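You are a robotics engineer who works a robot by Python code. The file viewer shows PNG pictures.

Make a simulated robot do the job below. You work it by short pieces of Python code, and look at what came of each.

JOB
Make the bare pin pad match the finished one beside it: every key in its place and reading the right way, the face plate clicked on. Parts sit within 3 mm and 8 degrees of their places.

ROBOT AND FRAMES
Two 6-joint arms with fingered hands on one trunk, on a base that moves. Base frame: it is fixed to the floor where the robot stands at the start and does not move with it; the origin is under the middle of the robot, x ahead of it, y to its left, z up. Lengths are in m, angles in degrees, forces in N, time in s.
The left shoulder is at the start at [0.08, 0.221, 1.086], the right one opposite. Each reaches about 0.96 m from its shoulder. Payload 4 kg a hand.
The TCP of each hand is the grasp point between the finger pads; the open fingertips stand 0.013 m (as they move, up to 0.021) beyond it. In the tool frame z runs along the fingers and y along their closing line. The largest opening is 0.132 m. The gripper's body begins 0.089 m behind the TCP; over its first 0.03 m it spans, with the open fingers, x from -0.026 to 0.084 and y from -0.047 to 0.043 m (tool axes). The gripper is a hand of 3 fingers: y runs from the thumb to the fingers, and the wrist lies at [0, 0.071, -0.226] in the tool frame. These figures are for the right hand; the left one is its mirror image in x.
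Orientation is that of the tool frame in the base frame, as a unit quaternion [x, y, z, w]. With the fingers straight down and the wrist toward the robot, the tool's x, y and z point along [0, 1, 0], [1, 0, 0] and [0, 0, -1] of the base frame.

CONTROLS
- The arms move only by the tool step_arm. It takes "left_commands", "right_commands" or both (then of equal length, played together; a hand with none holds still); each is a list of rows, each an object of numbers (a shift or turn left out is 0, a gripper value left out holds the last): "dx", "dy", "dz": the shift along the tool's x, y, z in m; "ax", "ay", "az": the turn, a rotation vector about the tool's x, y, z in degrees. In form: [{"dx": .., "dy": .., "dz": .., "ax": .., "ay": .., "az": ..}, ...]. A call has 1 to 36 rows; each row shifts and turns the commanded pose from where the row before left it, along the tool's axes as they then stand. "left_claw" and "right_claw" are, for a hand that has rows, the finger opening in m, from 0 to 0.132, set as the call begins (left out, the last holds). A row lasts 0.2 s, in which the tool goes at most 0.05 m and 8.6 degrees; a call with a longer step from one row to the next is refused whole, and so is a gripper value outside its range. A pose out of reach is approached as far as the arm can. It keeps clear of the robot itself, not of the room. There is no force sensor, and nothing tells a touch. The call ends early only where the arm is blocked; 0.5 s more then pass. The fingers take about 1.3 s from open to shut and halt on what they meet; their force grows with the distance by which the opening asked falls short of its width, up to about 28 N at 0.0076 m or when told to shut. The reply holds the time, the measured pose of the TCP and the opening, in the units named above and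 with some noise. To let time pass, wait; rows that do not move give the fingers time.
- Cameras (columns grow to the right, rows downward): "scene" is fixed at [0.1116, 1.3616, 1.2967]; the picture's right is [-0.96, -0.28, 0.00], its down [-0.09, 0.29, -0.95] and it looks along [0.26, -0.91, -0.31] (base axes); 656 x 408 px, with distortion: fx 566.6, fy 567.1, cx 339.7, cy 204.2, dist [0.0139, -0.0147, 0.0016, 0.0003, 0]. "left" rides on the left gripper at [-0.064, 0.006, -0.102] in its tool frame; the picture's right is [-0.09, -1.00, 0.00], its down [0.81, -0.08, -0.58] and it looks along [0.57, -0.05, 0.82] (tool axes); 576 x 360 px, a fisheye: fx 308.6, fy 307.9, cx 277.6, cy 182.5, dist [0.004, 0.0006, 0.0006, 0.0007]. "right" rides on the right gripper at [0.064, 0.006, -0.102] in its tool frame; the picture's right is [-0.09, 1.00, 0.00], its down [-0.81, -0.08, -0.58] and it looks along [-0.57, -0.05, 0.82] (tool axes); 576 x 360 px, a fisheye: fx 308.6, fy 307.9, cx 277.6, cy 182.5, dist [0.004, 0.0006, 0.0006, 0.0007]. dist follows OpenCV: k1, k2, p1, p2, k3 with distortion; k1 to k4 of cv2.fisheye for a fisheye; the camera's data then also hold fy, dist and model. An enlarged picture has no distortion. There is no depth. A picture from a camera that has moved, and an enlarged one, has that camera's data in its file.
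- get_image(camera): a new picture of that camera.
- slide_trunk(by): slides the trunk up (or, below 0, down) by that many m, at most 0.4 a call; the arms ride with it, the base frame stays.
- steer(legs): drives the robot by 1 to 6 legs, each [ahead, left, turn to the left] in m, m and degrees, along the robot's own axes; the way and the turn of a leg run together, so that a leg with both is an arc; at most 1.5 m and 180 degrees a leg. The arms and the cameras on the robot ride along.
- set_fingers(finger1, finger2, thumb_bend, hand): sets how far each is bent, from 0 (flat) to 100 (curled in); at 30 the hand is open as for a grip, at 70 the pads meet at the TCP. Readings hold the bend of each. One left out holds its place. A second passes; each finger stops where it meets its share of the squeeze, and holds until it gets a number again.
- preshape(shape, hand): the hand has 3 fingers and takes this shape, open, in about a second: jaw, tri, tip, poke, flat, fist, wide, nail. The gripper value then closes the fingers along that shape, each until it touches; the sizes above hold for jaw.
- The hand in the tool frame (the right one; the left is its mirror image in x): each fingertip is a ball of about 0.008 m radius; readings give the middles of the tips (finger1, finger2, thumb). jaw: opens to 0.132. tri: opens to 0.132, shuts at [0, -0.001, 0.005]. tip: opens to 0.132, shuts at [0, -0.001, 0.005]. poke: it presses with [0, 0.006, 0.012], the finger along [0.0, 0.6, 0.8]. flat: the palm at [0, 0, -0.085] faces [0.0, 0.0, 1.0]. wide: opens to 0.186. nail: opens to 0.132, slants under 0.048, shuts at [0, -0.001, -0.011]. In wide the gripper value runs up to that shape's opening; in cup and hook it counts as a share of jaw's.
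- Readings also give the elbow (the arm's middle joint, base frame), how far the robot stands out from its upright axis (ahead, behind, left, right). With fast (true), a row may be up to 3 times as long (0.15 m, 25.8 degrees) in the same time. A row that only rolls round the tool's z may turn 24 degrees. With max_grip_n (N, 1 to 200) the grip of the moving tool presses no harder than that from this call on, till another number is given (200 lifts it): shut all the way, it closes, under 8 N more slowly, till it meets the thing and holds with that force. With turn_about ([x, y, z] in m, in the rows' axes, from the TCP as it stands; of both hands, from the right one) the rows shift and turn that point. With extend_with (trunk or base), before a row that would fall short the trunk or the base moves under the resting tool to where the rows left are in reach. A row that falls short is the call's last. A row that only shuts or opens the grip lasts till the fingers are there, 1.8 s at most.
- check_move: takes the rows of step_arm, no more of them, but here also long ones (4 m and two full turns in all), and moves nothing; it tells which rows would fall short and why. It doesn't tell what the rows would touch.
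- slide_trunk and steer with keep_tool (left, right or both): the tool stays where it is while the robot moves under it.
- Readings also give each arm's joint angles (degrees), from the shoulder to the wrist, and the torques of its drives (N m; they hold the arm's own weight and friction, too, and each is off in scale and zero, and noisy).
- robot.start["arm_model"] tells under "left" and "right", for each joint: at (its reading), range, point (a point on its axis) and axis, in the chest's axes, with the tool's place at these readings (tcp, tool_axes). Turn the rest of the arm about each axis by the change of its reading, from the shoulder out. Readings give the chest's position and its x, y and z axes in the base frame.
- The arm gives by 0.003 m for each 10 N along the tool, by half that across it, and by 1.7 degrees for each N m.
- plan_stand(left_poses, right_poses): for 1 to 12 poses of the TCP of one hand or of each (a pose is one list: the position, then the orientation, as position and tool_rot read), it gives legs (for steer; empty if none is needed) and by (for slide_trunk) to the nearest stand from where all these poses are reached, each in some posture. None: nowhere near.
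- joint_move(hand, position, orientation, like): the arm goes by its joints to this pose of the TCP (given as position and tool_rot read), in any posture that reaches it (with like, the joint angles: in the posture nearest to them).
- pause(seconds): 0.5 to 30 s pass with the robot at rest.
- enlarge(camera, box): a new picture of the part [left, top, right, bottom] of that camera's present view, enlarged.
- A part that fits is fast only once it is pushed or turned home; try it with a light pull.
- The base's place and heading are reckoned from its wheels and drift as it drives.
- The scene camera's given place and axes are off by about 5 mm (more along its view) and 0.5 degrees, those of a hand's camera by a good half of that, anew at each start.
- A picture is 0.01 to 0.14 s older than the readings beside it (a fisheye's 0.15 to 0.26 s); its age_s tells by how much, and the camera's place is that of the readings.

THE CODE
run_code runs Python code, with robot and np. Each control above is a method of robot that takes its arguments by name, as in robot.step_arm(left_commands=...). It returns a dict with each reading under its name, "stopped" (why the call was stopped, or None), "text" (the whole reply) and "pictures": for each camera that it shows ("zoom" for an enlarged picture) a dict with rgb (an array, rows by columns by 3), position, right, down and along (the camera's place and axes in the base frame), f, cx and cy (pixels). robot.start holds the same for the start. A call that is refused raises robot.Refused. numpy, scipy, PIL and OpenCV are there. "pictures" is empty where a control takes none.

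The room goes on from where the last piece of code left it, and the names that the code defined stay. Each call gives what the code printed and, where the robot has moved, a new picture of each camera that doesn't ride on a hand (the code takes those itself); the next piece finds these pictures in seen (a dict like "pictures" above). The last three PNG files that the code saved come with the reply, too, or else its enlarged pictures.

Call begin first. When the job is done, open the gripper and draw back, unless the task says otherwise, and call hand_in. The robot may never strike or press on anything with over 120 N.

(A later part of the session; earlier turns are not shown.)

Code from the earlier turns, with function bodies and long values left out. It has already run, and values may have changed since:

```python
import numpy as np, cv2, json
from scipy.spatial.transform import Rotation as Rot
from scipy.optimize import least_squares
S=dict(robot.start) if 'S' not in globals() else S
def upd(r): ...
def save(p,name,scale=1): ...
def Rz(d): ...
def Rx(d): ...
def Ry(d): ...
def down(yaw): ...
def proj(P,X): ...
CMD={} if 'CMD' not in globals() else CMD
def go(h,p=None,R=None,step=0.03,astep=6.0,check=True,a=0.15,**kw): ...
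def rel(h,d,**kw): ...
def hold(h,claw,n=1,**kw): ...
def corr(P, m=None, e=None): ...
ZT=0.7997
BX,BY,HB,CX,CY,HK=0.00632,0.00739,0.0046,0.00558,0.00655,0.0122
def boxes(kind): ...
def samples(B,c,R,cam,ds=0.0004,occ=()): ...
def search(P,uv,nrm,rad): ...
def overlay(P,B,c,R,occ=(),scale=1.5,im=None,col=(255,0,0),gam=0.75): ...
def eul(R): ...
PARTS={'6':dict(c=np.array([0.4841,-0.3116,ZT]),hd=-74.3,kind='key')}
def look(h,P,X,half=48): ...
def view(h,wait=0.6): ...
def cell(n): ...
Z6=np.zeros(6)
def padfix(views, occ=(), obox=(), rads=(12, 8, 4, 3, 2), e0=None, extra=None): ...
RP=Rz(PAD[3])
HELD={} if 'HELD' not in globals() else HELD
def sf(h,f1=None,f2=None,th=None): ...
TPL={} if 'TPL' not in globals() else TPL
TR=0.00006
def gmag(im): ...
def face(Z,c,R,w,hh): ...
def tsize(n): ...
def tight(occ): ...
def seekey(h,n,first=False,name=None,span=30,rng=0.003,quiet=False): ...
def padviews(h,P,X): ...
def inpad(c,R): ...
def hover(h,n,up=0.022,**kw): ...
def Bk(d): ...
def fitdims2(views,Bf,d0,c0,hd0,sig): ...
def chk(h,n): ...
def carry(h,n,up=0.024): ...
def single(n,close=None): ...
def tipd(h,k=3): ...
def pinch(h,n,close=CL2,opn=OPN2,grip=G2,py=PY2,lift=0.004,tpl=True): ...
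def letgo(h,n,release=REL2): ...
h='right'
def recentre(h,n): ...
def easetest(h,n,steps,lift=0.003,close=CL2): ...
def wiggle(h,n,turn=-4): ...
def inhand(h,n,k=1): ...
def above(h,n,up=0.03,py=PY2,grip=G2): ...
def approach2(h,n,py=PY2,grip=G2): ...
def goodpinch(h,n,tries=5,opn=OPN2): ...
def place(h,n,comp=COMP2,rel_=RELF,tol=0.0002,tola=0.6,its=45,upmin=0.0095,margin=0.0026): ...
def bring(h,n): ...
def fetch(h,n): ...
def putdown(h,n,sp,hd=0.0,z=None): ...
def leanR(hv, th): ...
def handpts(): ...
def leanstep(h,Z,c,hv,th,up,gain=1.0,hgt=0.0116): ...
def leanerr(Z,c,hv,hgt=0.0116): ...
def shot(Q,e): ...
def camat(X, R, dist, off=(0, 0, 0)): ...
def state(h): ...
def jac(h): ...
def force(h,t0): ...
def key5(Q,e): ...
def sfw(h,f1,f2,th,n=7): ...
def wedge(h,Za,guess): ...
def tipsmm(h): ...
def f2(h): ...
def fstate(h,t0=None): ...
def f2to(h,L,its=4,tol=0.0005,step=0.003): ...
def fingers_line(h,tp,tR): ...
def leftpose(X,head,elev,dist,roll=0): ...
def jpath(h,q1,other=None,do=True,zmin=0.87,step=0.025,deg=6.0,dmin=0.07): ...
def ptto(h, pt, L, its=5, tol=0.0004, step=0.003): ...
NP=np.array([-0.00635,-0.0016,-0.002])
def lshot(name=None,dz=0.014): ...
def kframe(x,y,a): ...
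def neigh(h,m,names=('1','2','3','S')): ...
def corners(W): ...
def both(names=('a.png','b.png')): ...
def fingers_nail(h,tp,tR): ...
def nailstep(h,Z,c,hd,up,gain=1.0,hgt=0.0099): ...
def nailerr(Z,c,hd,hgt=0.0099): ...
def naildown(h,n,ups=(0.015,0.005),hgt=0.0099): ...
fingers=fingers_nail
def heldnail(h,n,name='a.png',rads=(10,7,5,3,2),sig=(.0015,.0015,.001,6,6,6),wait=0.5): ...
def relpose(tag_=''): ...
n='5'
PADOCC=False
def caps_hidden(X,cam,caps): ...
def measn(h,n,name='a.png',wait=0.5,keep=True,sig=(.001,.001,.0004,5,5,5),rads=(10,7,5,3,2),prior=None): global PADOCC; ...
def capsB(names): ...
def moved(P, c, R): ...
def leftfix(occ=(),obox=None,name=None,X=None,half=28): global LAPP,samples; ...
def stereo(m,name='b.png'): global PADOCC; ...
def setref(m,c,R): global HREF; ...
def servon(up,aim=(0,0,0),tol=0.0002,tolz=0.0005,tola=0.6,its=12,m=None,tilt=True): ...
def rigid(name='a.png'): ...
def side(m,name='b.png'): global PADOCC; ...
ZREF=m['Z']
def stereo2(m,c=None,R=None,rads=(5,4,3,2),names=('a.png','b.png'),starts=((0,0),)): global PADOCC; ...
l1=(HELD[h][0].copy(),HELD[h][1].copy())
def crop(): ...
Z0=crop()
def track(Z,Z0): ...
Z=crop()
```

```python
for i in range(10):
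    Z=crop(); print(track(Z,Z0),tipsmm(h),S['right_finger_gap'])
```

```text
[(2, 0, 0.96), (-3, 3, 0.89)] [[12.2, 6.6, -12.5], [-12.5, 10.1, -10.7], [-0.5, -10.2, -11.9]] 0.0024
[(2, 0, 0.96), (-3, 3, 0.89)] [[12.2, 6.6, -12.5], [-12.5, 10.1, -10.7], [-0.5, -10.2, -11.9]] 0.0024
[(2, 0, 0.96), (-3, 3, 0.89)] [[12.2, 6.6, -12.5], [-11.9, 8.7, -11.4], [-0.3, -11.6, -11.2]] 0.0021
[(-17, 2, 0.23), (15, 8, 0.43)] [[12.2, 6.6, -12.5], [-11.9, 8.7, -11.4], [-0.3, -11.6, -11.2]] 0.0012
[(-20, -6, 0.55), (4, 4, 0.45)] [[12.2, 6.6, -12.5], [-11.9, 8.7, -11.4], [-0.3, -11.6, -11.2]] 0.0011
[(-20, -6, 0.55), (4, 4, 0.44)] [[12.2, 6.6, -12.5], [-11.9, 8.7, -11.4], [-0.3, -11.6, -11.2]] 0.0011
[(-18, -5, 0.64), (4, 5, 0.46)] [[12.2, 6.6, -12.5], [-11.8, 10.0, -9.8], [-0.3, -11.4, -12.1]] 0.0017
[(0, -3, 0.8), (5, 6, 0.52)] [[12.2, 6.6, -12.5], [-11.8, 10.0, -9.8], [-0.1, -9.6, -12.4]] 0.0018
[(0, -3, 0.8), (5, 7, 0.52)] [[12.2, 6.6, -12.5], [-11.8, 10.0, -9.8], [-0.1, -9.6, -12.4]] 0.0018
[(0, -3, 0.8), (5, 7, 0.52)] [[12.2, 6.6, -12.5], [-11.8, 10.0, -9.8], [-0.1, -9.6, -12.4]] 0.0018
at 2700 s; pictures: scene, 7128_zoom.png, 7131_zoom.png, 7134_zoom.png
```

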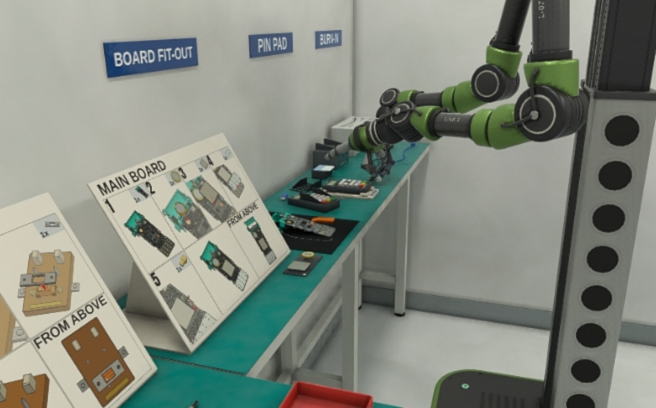

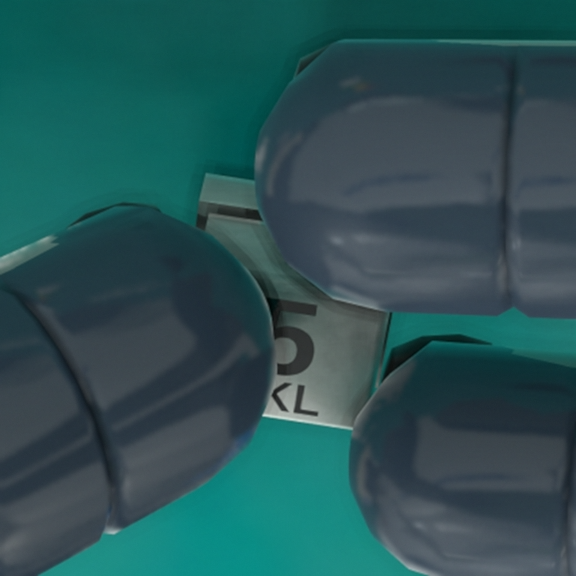

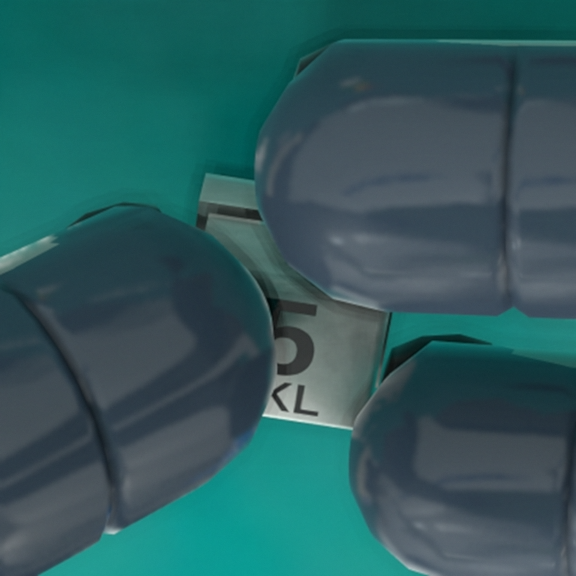

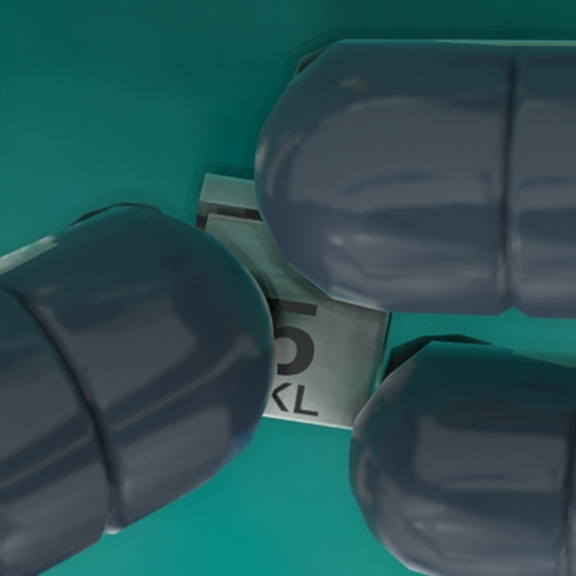

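```python
rel(h,[0,0,-0.008],step=0.002)
try: sf(h,None,None,None)
except Exception as e: print('ref',e); sf(h,75,None,None)
for i in range(10):
    Z=crop(); print(track(Z,Z0),tipsmm(h),S['right_finger_gap'])
both(('b.png','c.png')); c,Rk,q=relpose('frozen')
```

```text
ref name a hand and at least one of finger1, finger2, thumb_bend, and nothing else
  sf 75 None None -> [76.0, 73.0, 57.0] [3.1, 10.0, -9.6] 0.0029 
[(0, -4, 0.82), (18, -5, 0.3)] [[11.3, 3.1, -11.2], [-11.8, 10.0, -9.8], [-0.1, -9.6, -12.4]] 0.0023
[(0, -4, 0.82), (18, -6, 0.31)] [[11.3, 3.1, -11.2], [-11.8, 10.0, -9.8], [-0.1, -9.6, -12.4]] 0.0023
[(0, -4, 0.81), (18, -5, 0.31)] [[11.3, 3.1, -11.2], [-11.8, 10.0, -9.8], [-0.1, -9.6, -12.4]] 0.0023
[(0, -4, 0.82), (18, -5, 0.31)] [[11.3, 3.1, -11.2], [-11.8, 10.0, -9.8], [-0.1, -9.6, -12.4]] 0.0023
[(0, -4, 0.81), (18, -5, 0.3)] [[11.3, 3.1, -11.2], [-11.8, 10.0, -9.8], [-0.1, -9.6, -12.4]] 0.0023
[(0, -4, 0.81), (18, -5, 0.31)] [[11.3, 3.1, -11.2], [-11.8, 10.0, -9.8], [-0.1, -9.6, -12.4]] 0.0023
[(0, -4, 0.81), (18, -5, 0.31)] [[11.3, 3.1, -11.2], [-11.8, 10.0, -9.8], [-0.1, -9.6, -12.4]] 0.0023
[(0, -4, 0.82), (18, -5, 0.31)] [[11.3, 3.1, -11.2], [-11.8, 10.0, -9.8], [-0.1, -9.6, -12.4]] 0.0023
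[(0, -4, 0.82), (18, -5, 0.31)] [[11.3, 3.1, -11.2], [-11.8, 10.0, -9.8], [-0.1, -9.6, -12.4]] 0.0023
[(0, -4, 0.82), (18, -5, 0.31)] [[11.3, 3.1, -11.2], [-11.8, 10.0, -9.8], [-0.1, -9.6, -12.4]] 0.0023
frozen in tool [-5.95 -1.18  7.14] vs level grip [ 4.8  3.9 -0.5] world pitch,roll [ 3.7 -2.8] up 6.3 NP up 15.5 0.62 34
at 2709 s; pictures: scene, b.png, c.png, a.png
```

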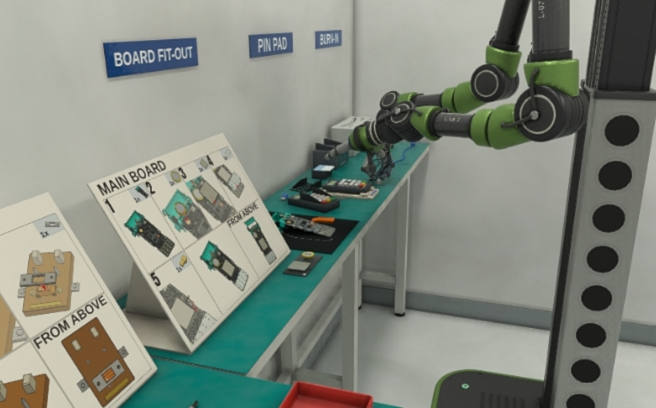

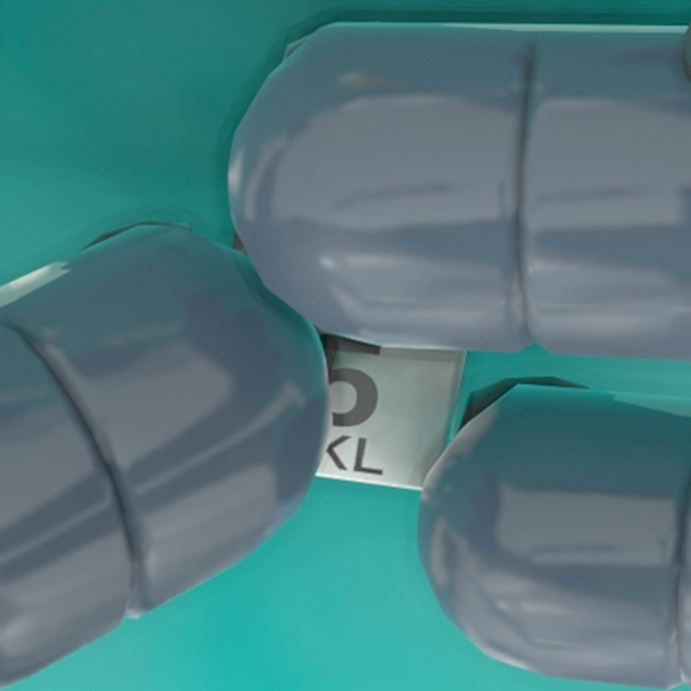

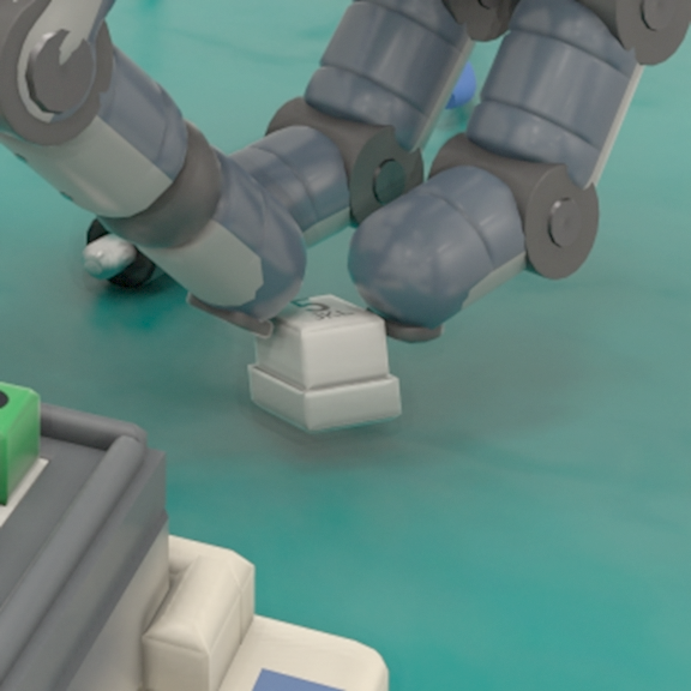

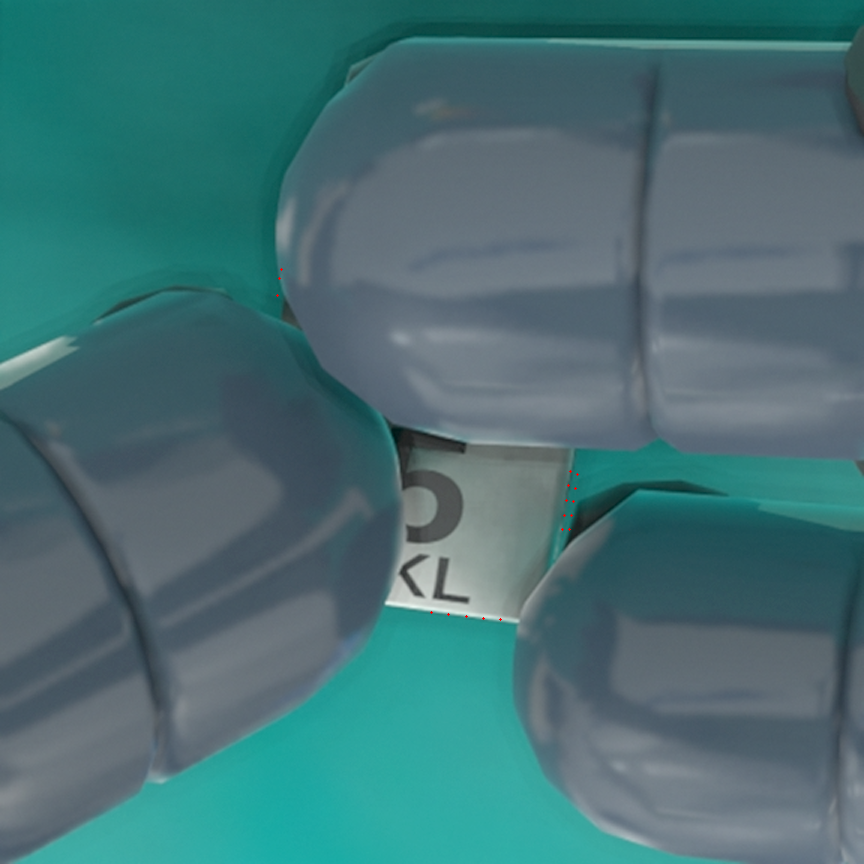

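```python
rel(h,[0,0,-0.0045],step=0.001); Z=view(h,0.5); print('NP up',((Z['tp']+Z['tR']@NP)[2]-ZT)*1e3)
for i in range(4):
    sf(h,66,71,53)
    if max(abs(a-b) for a,b in zip(S[h+'_bend'],(66,71,53)))<1.2: break
print(tipsmm(h))
Z,c=naildown(h,n,ups=(),hgt=0.0103); l1=(HELD[h][0].copy(),HELD[h][1].copy()); print(l1[0]*1e3,PARTS[n])
both(('b.png','c.png'))
```

```text
NP up 11.851004533200316
  sf 66 71 53 -> [76.0, 75.0, 53.0] [2.2, 4.4, -22.2] 0.0123 
  sf 66 71 53 -> [74.0, 77.0, 53.0] [4.4, -1.0, -28.8] 0.0212 
  sf 66 71 53 -> [71.0, 77.0, 52.0] [7.4, -1.6, -34.1] 0.0294 
  sf 66 71 53 -> [68.0, 73.0, 54.0] [11.4, 4.3, -34.0] 0.0325 
[[11.7, 11.4, 3.1], [-12.3, 4.3, 0.9], [0.1, -34.0, 4.1]]
  5 at [ 0.4756 -0.3188  0.8013] hd -47.4 in tool [ -7.43 -12.1   12.29] rel yaw -74.5 inl 0.28 272
  5 at [ 0.47   -0.3307  0.8012] hd -43.9 in tool [-6.73  7.27 12.38] rel yaw -78.7 inl 0.21 123
Traceback (most recent call last):
  File "code221", line 6, in <module>
    Z,c=naildown(h,n,ups=(),hgt=0.0103); l1=(HELD[h][0].copy(),HELD[h][1].copy()); print(l1[0]*1e3,PARTS[n])
        ~~~~~~~~^^^^^^^^^^^^^^^^^^^^^^^
AssertionError
at 2719 s; pictures: scene, a.png
```

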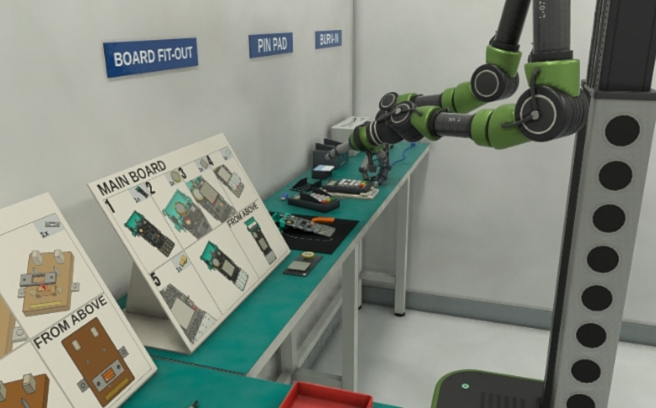

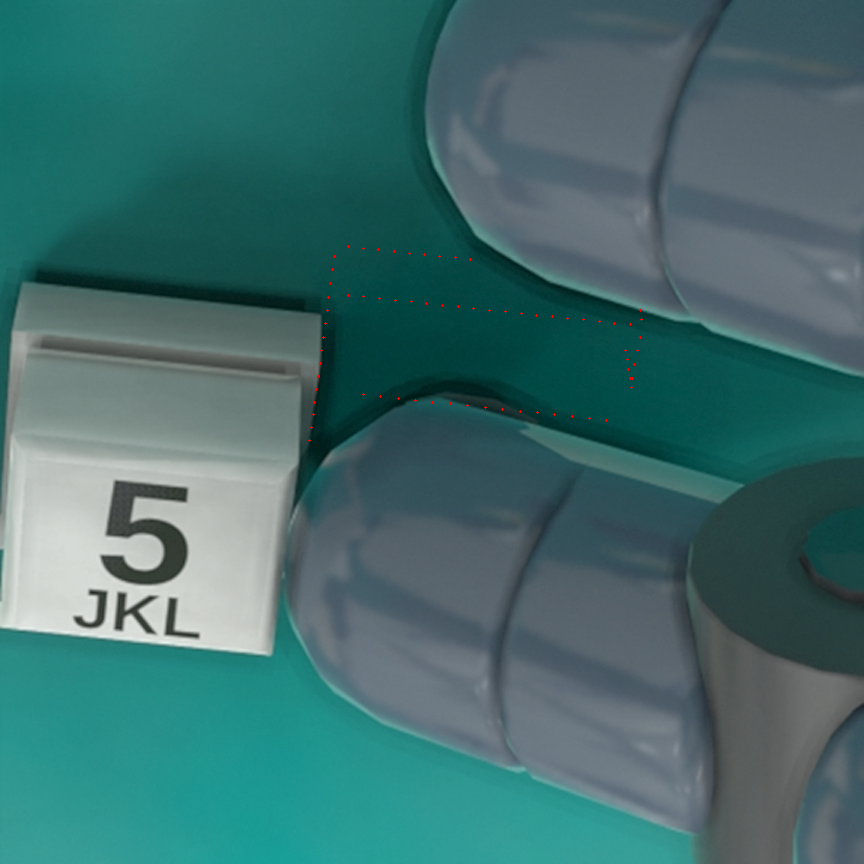

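```python
rel(h,[0,0,0.028],step=0.004)
upd(robot.preshape(shape='nail',hand=h)); hold(h,0.0115,max_grip_n=200); upd(robot.pause(seconds=1.5)); print(tipsmm(h),S['right_finger_gap'])
PARTS[n]['c']=np.array([0.4756,-0.3188,ZT]); PARTS[n]['hd']=-47
Z,c,loc,q=seekey(h,n,True,'a.png')
```

```text
[[11.9, 13.6, -10.5], [-12.3, 14.1, -10.4], [0.2, -15.2, -11.6]] 0.0111
  5 at [ 0.4779 -0.3159  0.8012] hd -47.7 in tool [-4.73 -7.55 33.93] rel yaw -74.8 inl 0.81 273
at 2727 s; pictures: scene, a.png
```

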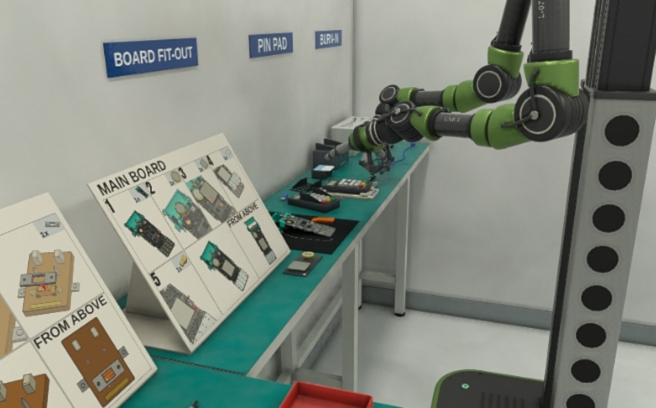

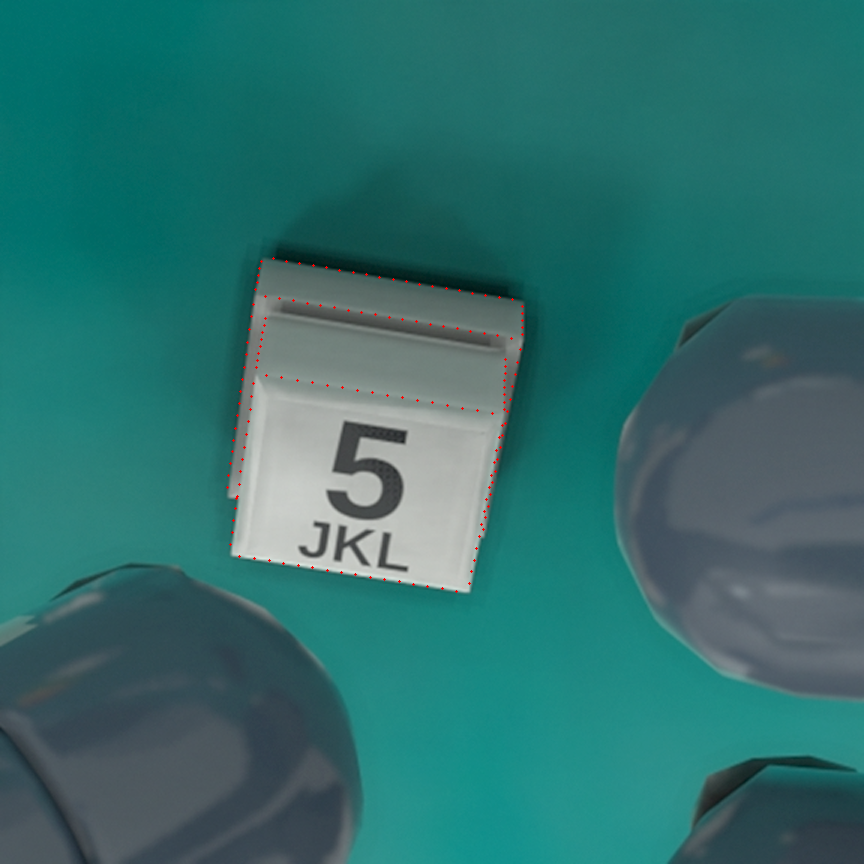

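```python
Z,c=naildown(h,n,ups=(0.012,0.004,0.0015),hgt=0.0103); l1=(HELD[h][0].copy(),HELD[h][1].copy()); print(l1[0]*1e3)
Zopen=crop()
hold(h,0.002,max_grip_n=5); print(tipsmm(h),S['right_bend'],S['right_finger_gap'])
Z0=crop(); print(track(Z0,Zopen),tipsmm(h))
both(('b.png','c.png')); c,Rk,q=relpose('shut')
```

```text
off [-0.34 -0.21 -0.13] looks 4 0.87 186
[-5.9421 -1.5919  8.1715]
[[12.1, 6.1, -12.8], [-11.2, 10.5, -10.3], [-0.2, -10.4, -11.1]] [75.0, 73.0, 58.0] 0.0005
[(11, -5, 0.84), (7, -6, 0.86)] [[12.1, 6.1, -12.8], [-11.6, 11.0, -9.9], [-0.2, -10.4, -11.1]]
shut in tool [-5.28 -0.78  9.1 ] vs level grip [  0.3 -10.7   3. ] world pitch,roll [-10.8   1. ] up -0.6 NP up 10.5 0.81 59
at 2739 s; pictures: scene, b.png, c.png, a.png
```

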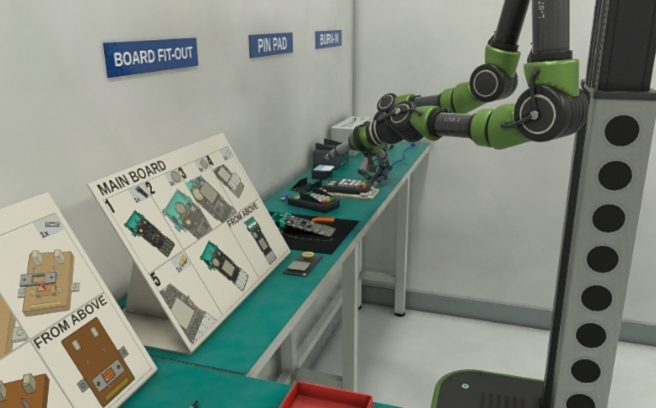

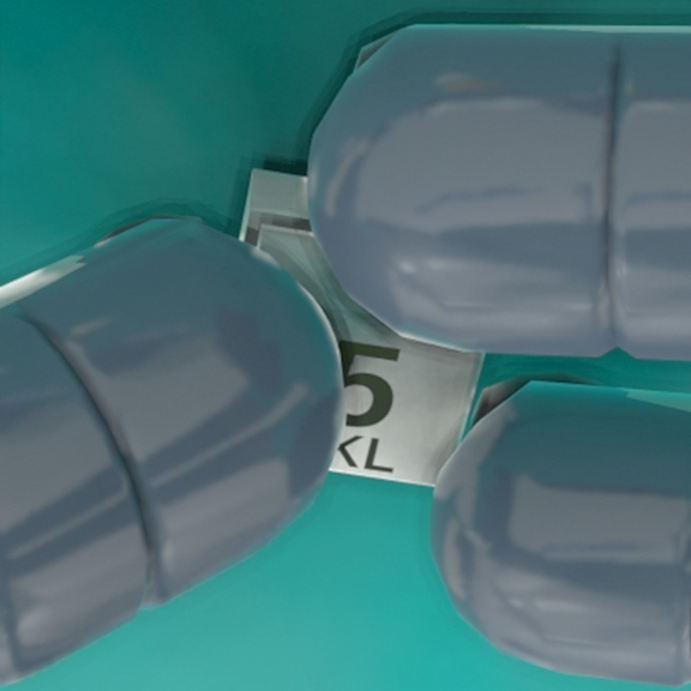

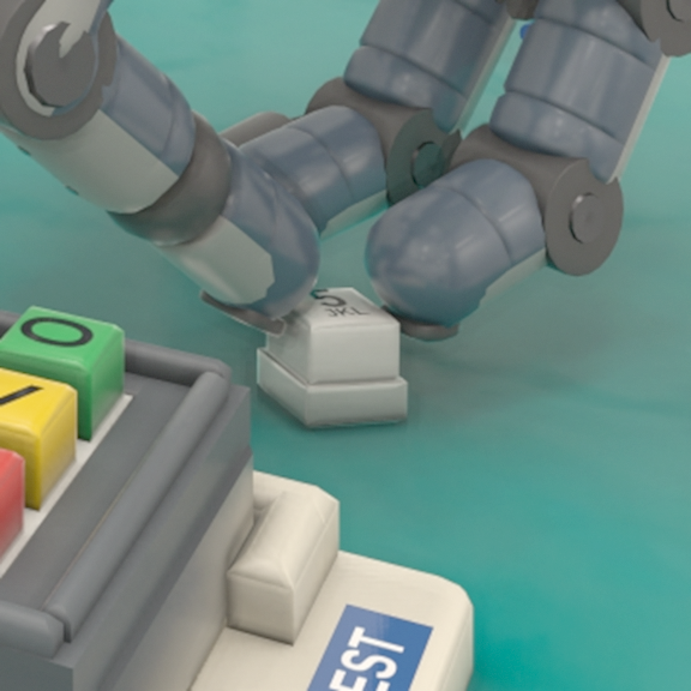

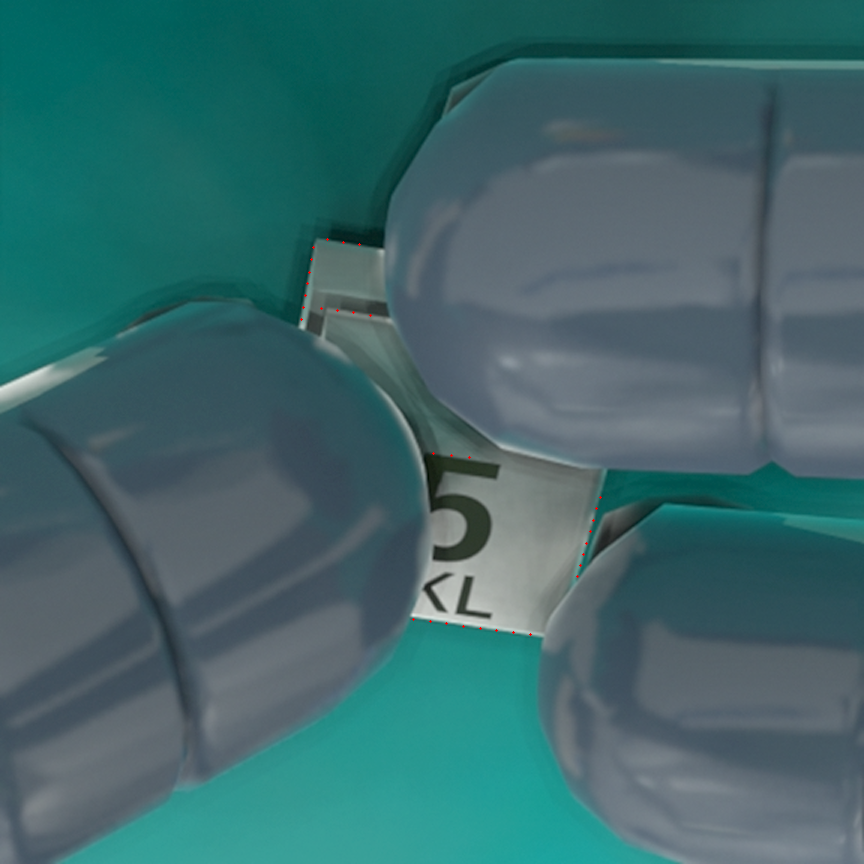

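```python
HELD[h]=(l1[0].copy(),l1[1].copy())
Z0=crop(); sf(h,75,None,None); Z=crop(); print(track(Z,Z0),tipsmm(h)); Z0=Z
for dz,st in ((0.002,0.001),(0.004,0.001),(0.008,0.002)):
    rel(h,[0,0,dz],step=st); Z=crop(); print(track(Z,Z0),tipsmm(h))
upd(robot.pause(seconds=5)); Z=crop(); print(track(Z,Z0),tipsmm(h))
both(('b.png','c.png'))
```

```text
sf 75 None None -> [77.0, 73.0, 58.0] [2.9, 11.0, -10.4] 0.0021 
[(-1, 0, 0.88), (-13, -20, 0.39)] [[12.0, 2.9, -11.1], [-11.6, 11.0, -9.9], [-0.2, -10.4, -11.1]]
[(0, -1, 0.95), (0, -1, 0.98)] [[12.0, 2.9, -11.1], [-11.6, 11.0, -9.9], [-0.2, -10.4, -11.1]]
[(0, -1, 0.95), (0, -8, 0.79)] [[12.0, 2.9, -11.1], [-11.6, 11.0, -9.9], [-0.2, -10.4, -11.1]]
[(0, -1, 0.95), (9, 19, 0.58)] [[12.0, 2.9, -11.1], [-11.6, 11.0, -9.9], [-0.2, -10.4, -11.1]]
[(0, -1, 0.95), (9, 20, 0.58)] [[12.0, 2.9, -11.1], [-11.6, 11.0, -9.9], [-0.2, -10.4, -11.1]]
at 2753 s; pictures: scene, b.png, c.png
```

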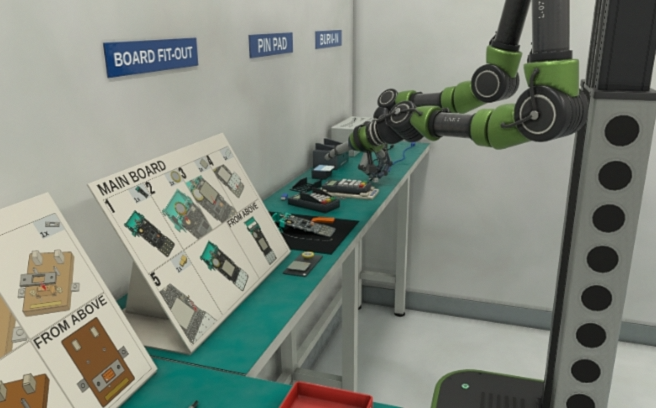

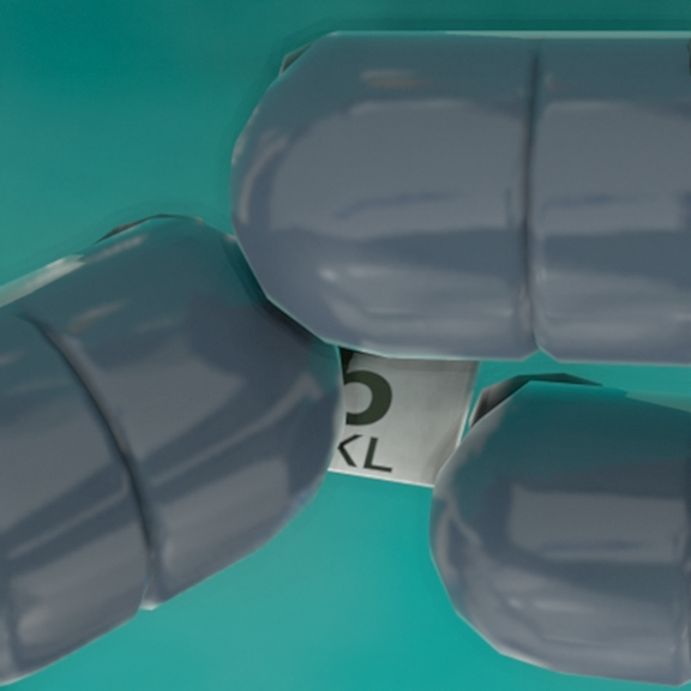

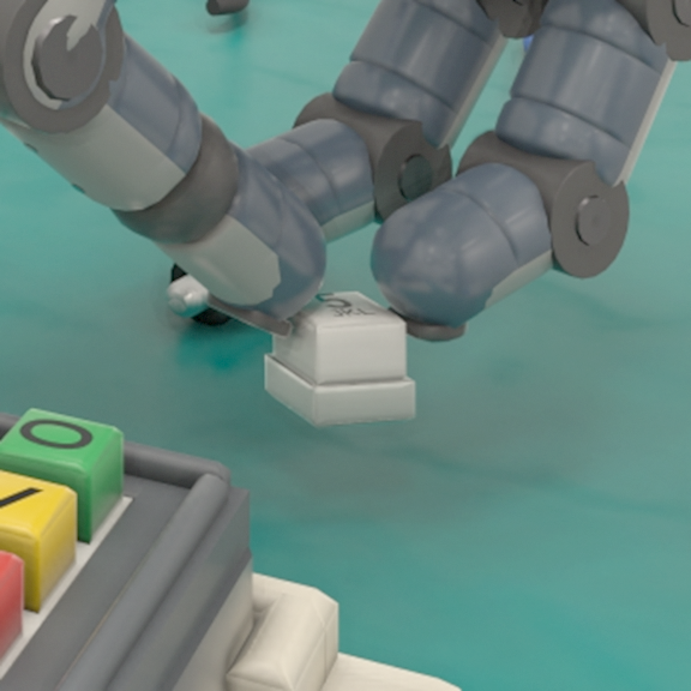

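```python
HELD[h]=(l1[0]+[0.0004,0.0007,0],l1[1].copy()); HREF=(HELD[h][0].copy(),HELD[h][1].copy())
rel(h,[0,0,0.029],step=0.004); Z=crop(); print(track(Z,Z0)[0])
p,R=hover(h,n,0.020); go(h,p,R,step=0.006,astep=2.5)
def track(Z,Z0):
    u0,v0,u1,v1=290,310,370,412; f=lambda P: gmag(np.asarray(P['rgb']))
    a=f(Z0)[v0:395,u0:335]; b=f(Z)[v0-20:395+20,u0-20:335+20]; r=cv2.matchTemplate(b,a,cv2.TM_CCOEFF_NORMED); _,mx,_,(x,y)=cv2.minMaxLoc(r); return [(x-20,y-20,round(mx,2))]
src='''
def rigid(name='a.png'):
    P=view(h,0.5); B=boxes('key'); c=P['tp']+P['tR']@HREF[0]; R=P['tR']@HREF[1]
    V=padviews(h,P,c); occ=fingers(h,P['tp'],P['tR']); e,qp=padfix(V,occ,[(B,c,R)])
    Z=look(h,P,P['tp']+P['tR']@np.array([-0.0062,-0.0017,0.0035]),48); Z=corr(Z,Z6,e); tp,tR=Z['tp'],Z['tR']; c=tp+tR@HREF[0]; R=tR@HREF[1]; lp,Rp=inpad(c,R); d=lp-cell(n)
    tr=track(Z,ZREF) if ZREF is not None else None
    if name: save(overlay(Z,B,c,R,tight(fingers(h,tp,tR))),name)
    print('  rigid',(d*1e3).round(2),eul(Rp).round(1),'track',tr,'pad',qp['inl'],qp['n'],'lag',(RP.T@(CMD[h][0]-tp)*1e3).round(1),tipsmm(h)[1:])
    return dict(Z=Z,c=c,R=R,d=d,ypr=eul(Rp),tr=tr,e=e,P=P,qp=qp)
'''
open('lib22.py','a').write(src); exec(src)
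ZREF=Z0; m=rigid(); c,R=stereo2(m,rads=(8,6,4,3,2)); c,R=stereo(dict(m,c=c,R=R),'c.png')
```

```text
(0, -1, 0.9)
  rigid [ 0.81  1.16 19.  ] [0.1 0.4 0.2] track [(1, -2, 0.87)] pad 1.0 194 lag [-0.9 -0.9  0.9] [[-11.6, 11.0, -9.9], [-0.2, -10.4, -11.1]]
  stereo off [-0.35  0.7  17.55] [-0.2  4.2 -0.7] 0.69 243 | left 0.71 bottom corners [[5.96, 7.98, 17.7], [5.93, -6.62, 17.87], [-6.63, 8.02, 18.63], [-6.66, -6.58, 18.8]]
  stereo off [-0.62  0.81 17.44] [-0.8  5.6 -0.1] 0.66 244 sd [0.16 0.17 0.06] | left 0.73 763 [-0.3 -0.7  0.7] in tool [-7.   -0.89  9.74]
at 2762 s; pictures: scene, a.png, b.png, c.png
```

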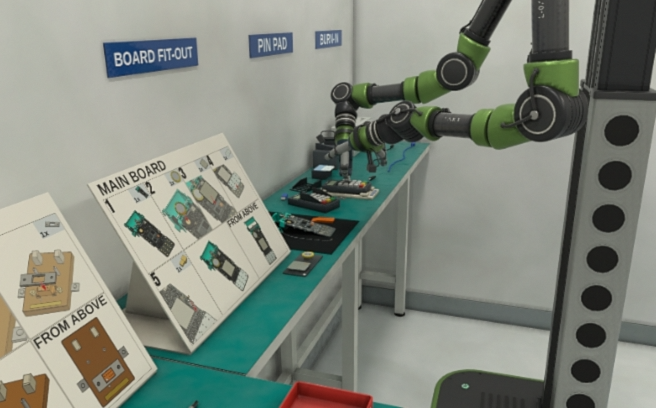

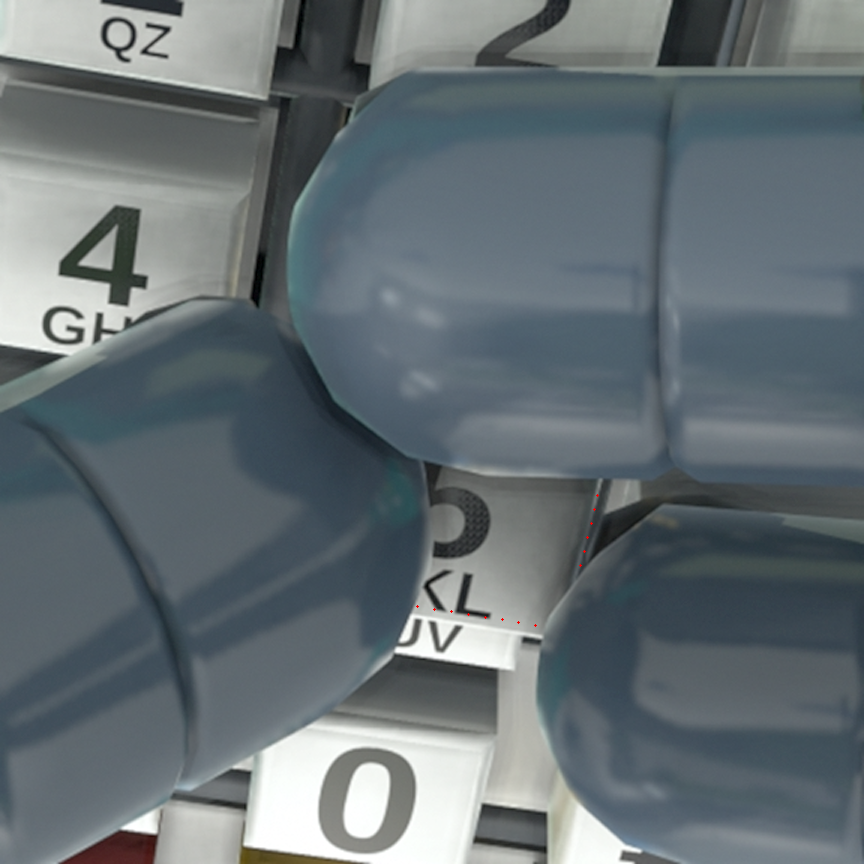

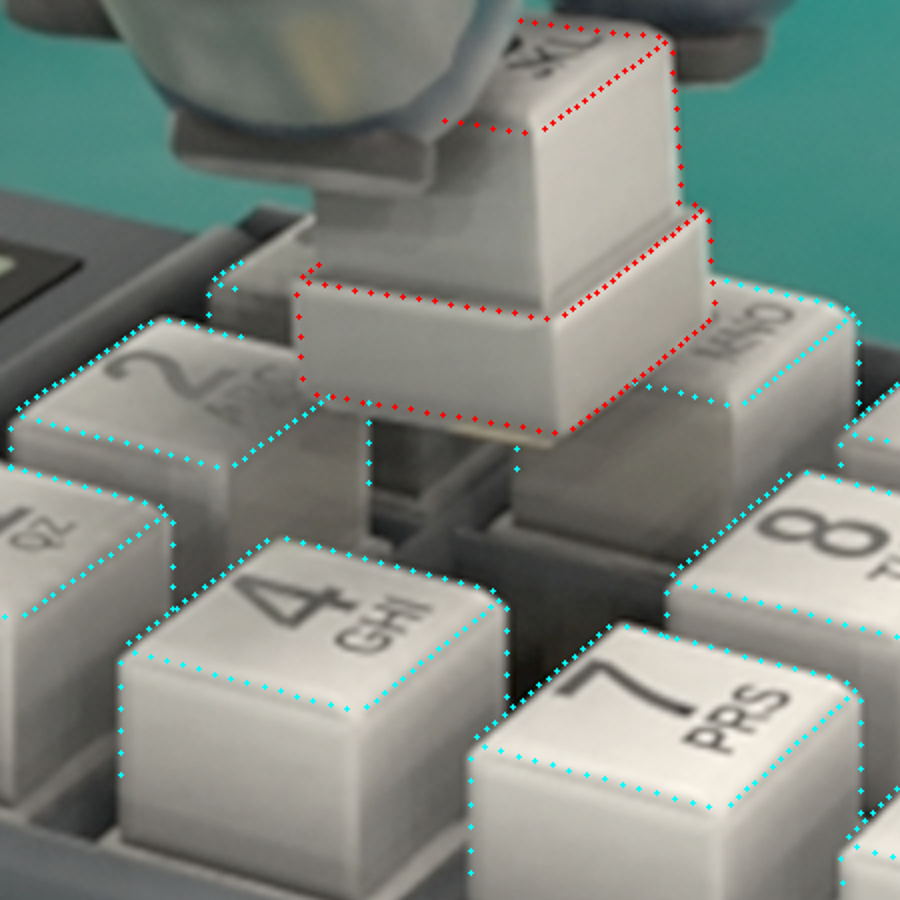

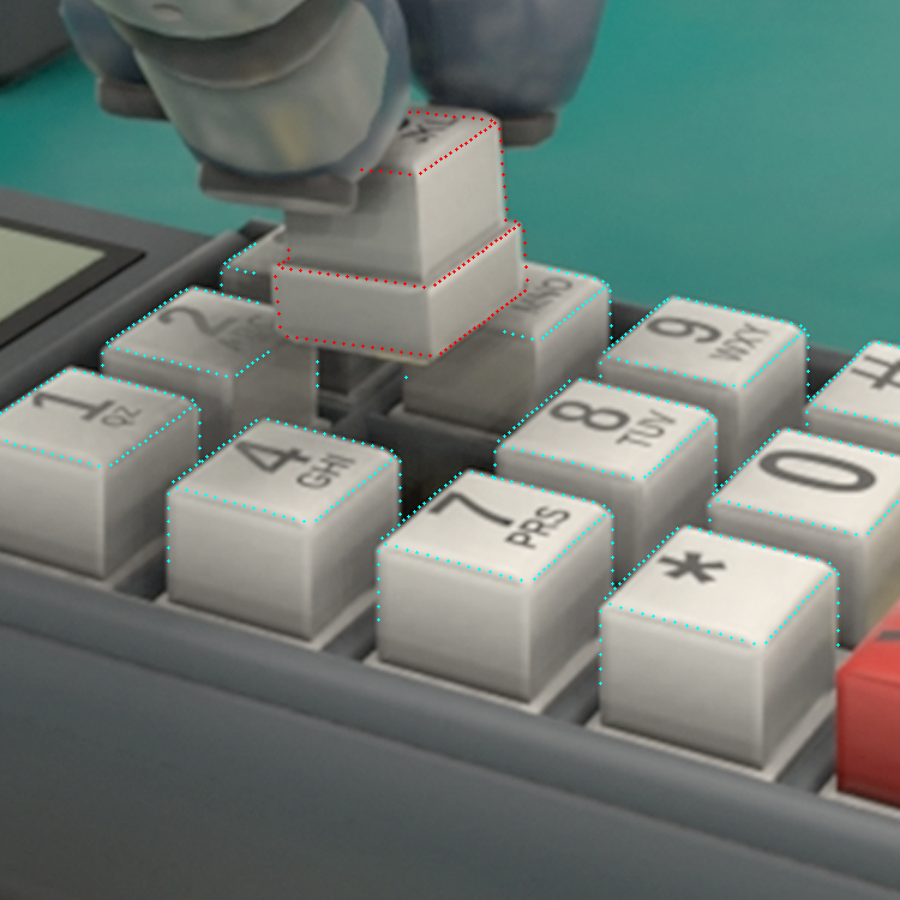

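```python
src='''
def letpart(Z,c,R,span=4,m=0.0015):
    w,hh=tsize(n); T=gmag(TPL[n]); H_,W_=T.shape; c0_,c1_=int(W_/2+0.0002/TR),int(W_/2+0.0036/TR); r0,r1=int(H_/2+0.0002/TR),int(H_/2+0.0045/TR); Tm=T[r0:r1,c0_:c1_]; k=int(round(m/TR))
    def at(a):
        im=gmag(face(Z,c,R@Rz(a),(W_+2*k)*TR,(H_+2*k)*TR))[r0:r1+2*k,c0_:c1_+2*k]; r=cv2.matchTemplate(im,Tm,cv2.TM_CCOEFF_NORMED); _,mx,_,(x,y)=cv2.minMaxLoc(r)
        def sub(a,b,c_): d=a-2*b+c_; return 0.5*(a-c_)/d if d<0 else 0
        dx=sub(r[y,x-1],r[y,x],r[y,x+1]) if 0<x<r.shape[1]-1 else 0; dy=sub(r[y-1,x],r[y,x],r[y+1,x]) if 0<y<r.shape[0]-1 else 0
        return mx,a,(x+dx-k)*TR,(y+dy-k)*TR
    b=max(at(a) for a in np.arange(-span,span+0.1,0.25)); R2=R@Rz(b[1]); return c+R2@np.array([-b[3],-b[2],0]),R2,b[0]
def stereo3(m,c=None,R=None,names=('a.png','b.png'),sigr=3.0,Q=None,crop_=(230,780)):
    global PADOCC
    Z=m['Z']; B=boxes('key'); occ=tight(fingers(h,Z['tp'],Z['tR'])); c=m['c'] if c is None else c; R=m['R'] if R is None else R
    Q,ql,im=leftfix(occ,(B,c,R)); cl_,Rl_,ncc=letpart(Z,c,R); LP=np.array([[-0.0023+a*0.0012,-0.0019+b*0.0012,HK+0.0002] for a in (-1,1) for b in (-1,1)]); Luv=proj(Z,cl_+LP@Rl_.T)
    PADOCC=True; best=None; al=np.array(Z['along']); al=(cl_-np.array(Z['position'])); al/=np.linalg.norm(al)
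    try:
        for dd in (-0.0006,0,0.0006,0.0012):
          for pp in (0,2):
            R1=R@Ry(pp); c1=cl_+al*dd+(R-R1)@np.array([0,0,HK])
            for rad in (6,4,3,2,2):
                XS,TS,WS=samples(B,c1,R1,np.array(Q['position']),occ=occ); uv=proj(Q,c1+XS@R1.T); t=proj(Q,c1+(XS+TS*1e-4)@R1.T)-uv; t/=np.linalg.norm(t,axis=1)[:,None]+1e-12
                nn=np.c_[-t[:,1],t[:,0]]; d,g=search(Q,uv,nn,rad); tg=uv+nn*d[:,None]; w=WS*np.clip((g-2.0)/4,0,1)
                def f(x):
                    cc=c1+x[:3]; RR=Rot.from_rotvec(x[3:]).as_matrix()@R1; r=w*((proj(Q,cc+XS@RR.T)-tg)*nn).sum(1); s_=max(0.6,rad/4); r=np.sign(r)*s_*np.sqrt(np.log1p((r/s_)**2))
                    return np.r_[r/2.0,(proj(Z,cc+LP@RR.T)-Luv).ravel()/1.0,Rot.from_matrix(RR@R.T).as_rotvec()/np.radians(sigr)]
                s=least_squares(f,np.zeros(6),x_scale=[1e-3]*3+[0.1]*3); c1=c1+s.x[:3]; R1=Rot.from_rotvec(s.x[3:]).as_matrix()@R1
            res=((proj(Q,c1+XS@R1.T)-tg)*nn).sum(1); inl=float(np.sum(w*np.exp(-0.5*(res/0.6)**2))/WS.sum())
            if best is None or inl>best[0]: best=(inl,c1,R1,np.sqrt(np.diag(np.linalg.inv(s.jac.T@s.jac)))*np.r_[[1e3]*3,[57.3]*3])
        inl,c,R,sd=best; im=overlay(Q,B,c,R,occ,scale=2,im=im); save(overlay(Z,B,c,R,occ),names[0])
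    finally: PADOCC=False
    a,b=crop_; save(im[::-1,::-1][a:b,a:b],names[1],1.6)
    lp,Rp=inpad(c,R); print('  stereo off',((lp-cell(n))*1e3).round(2),eul(Rp).round(1),'inl %.2f ncc %.2f'%(inl,ncc),'letter yaw %.1f'%eul(RP.T@Rl_)[0],'sd',sd.round(2),'in tool',(Z['tR'].T@(c-Z['tp'])*1e3).round(2))
    return c,R
'''
open('lib22.py','a').write(src); exec(src)
c,R=stereo3(m); c,R=stereo3(m,c,R)
```

```text
stereo off [-0.23  0.8  18.07] [ 0.7  2.  -1.4] inl 0.40 ncc 0.95 letter yaw -0.2 sd [0.15 0.17 0.06 0.76 0.78 0.86] in tool [-6.63 -0.79  9.11]
  stereo off [-0.23  0.77 18.08] [ 0.2  2.  -1.5] inl 0.44 ncc 0.96 letter yaw -0.6 sd [0.14 0.17 0.05 0.74 0.72 0.85] in tool [-6.64 -0.76  9.09]
at 2763 s; pictures: scene, a.png, b.png
```

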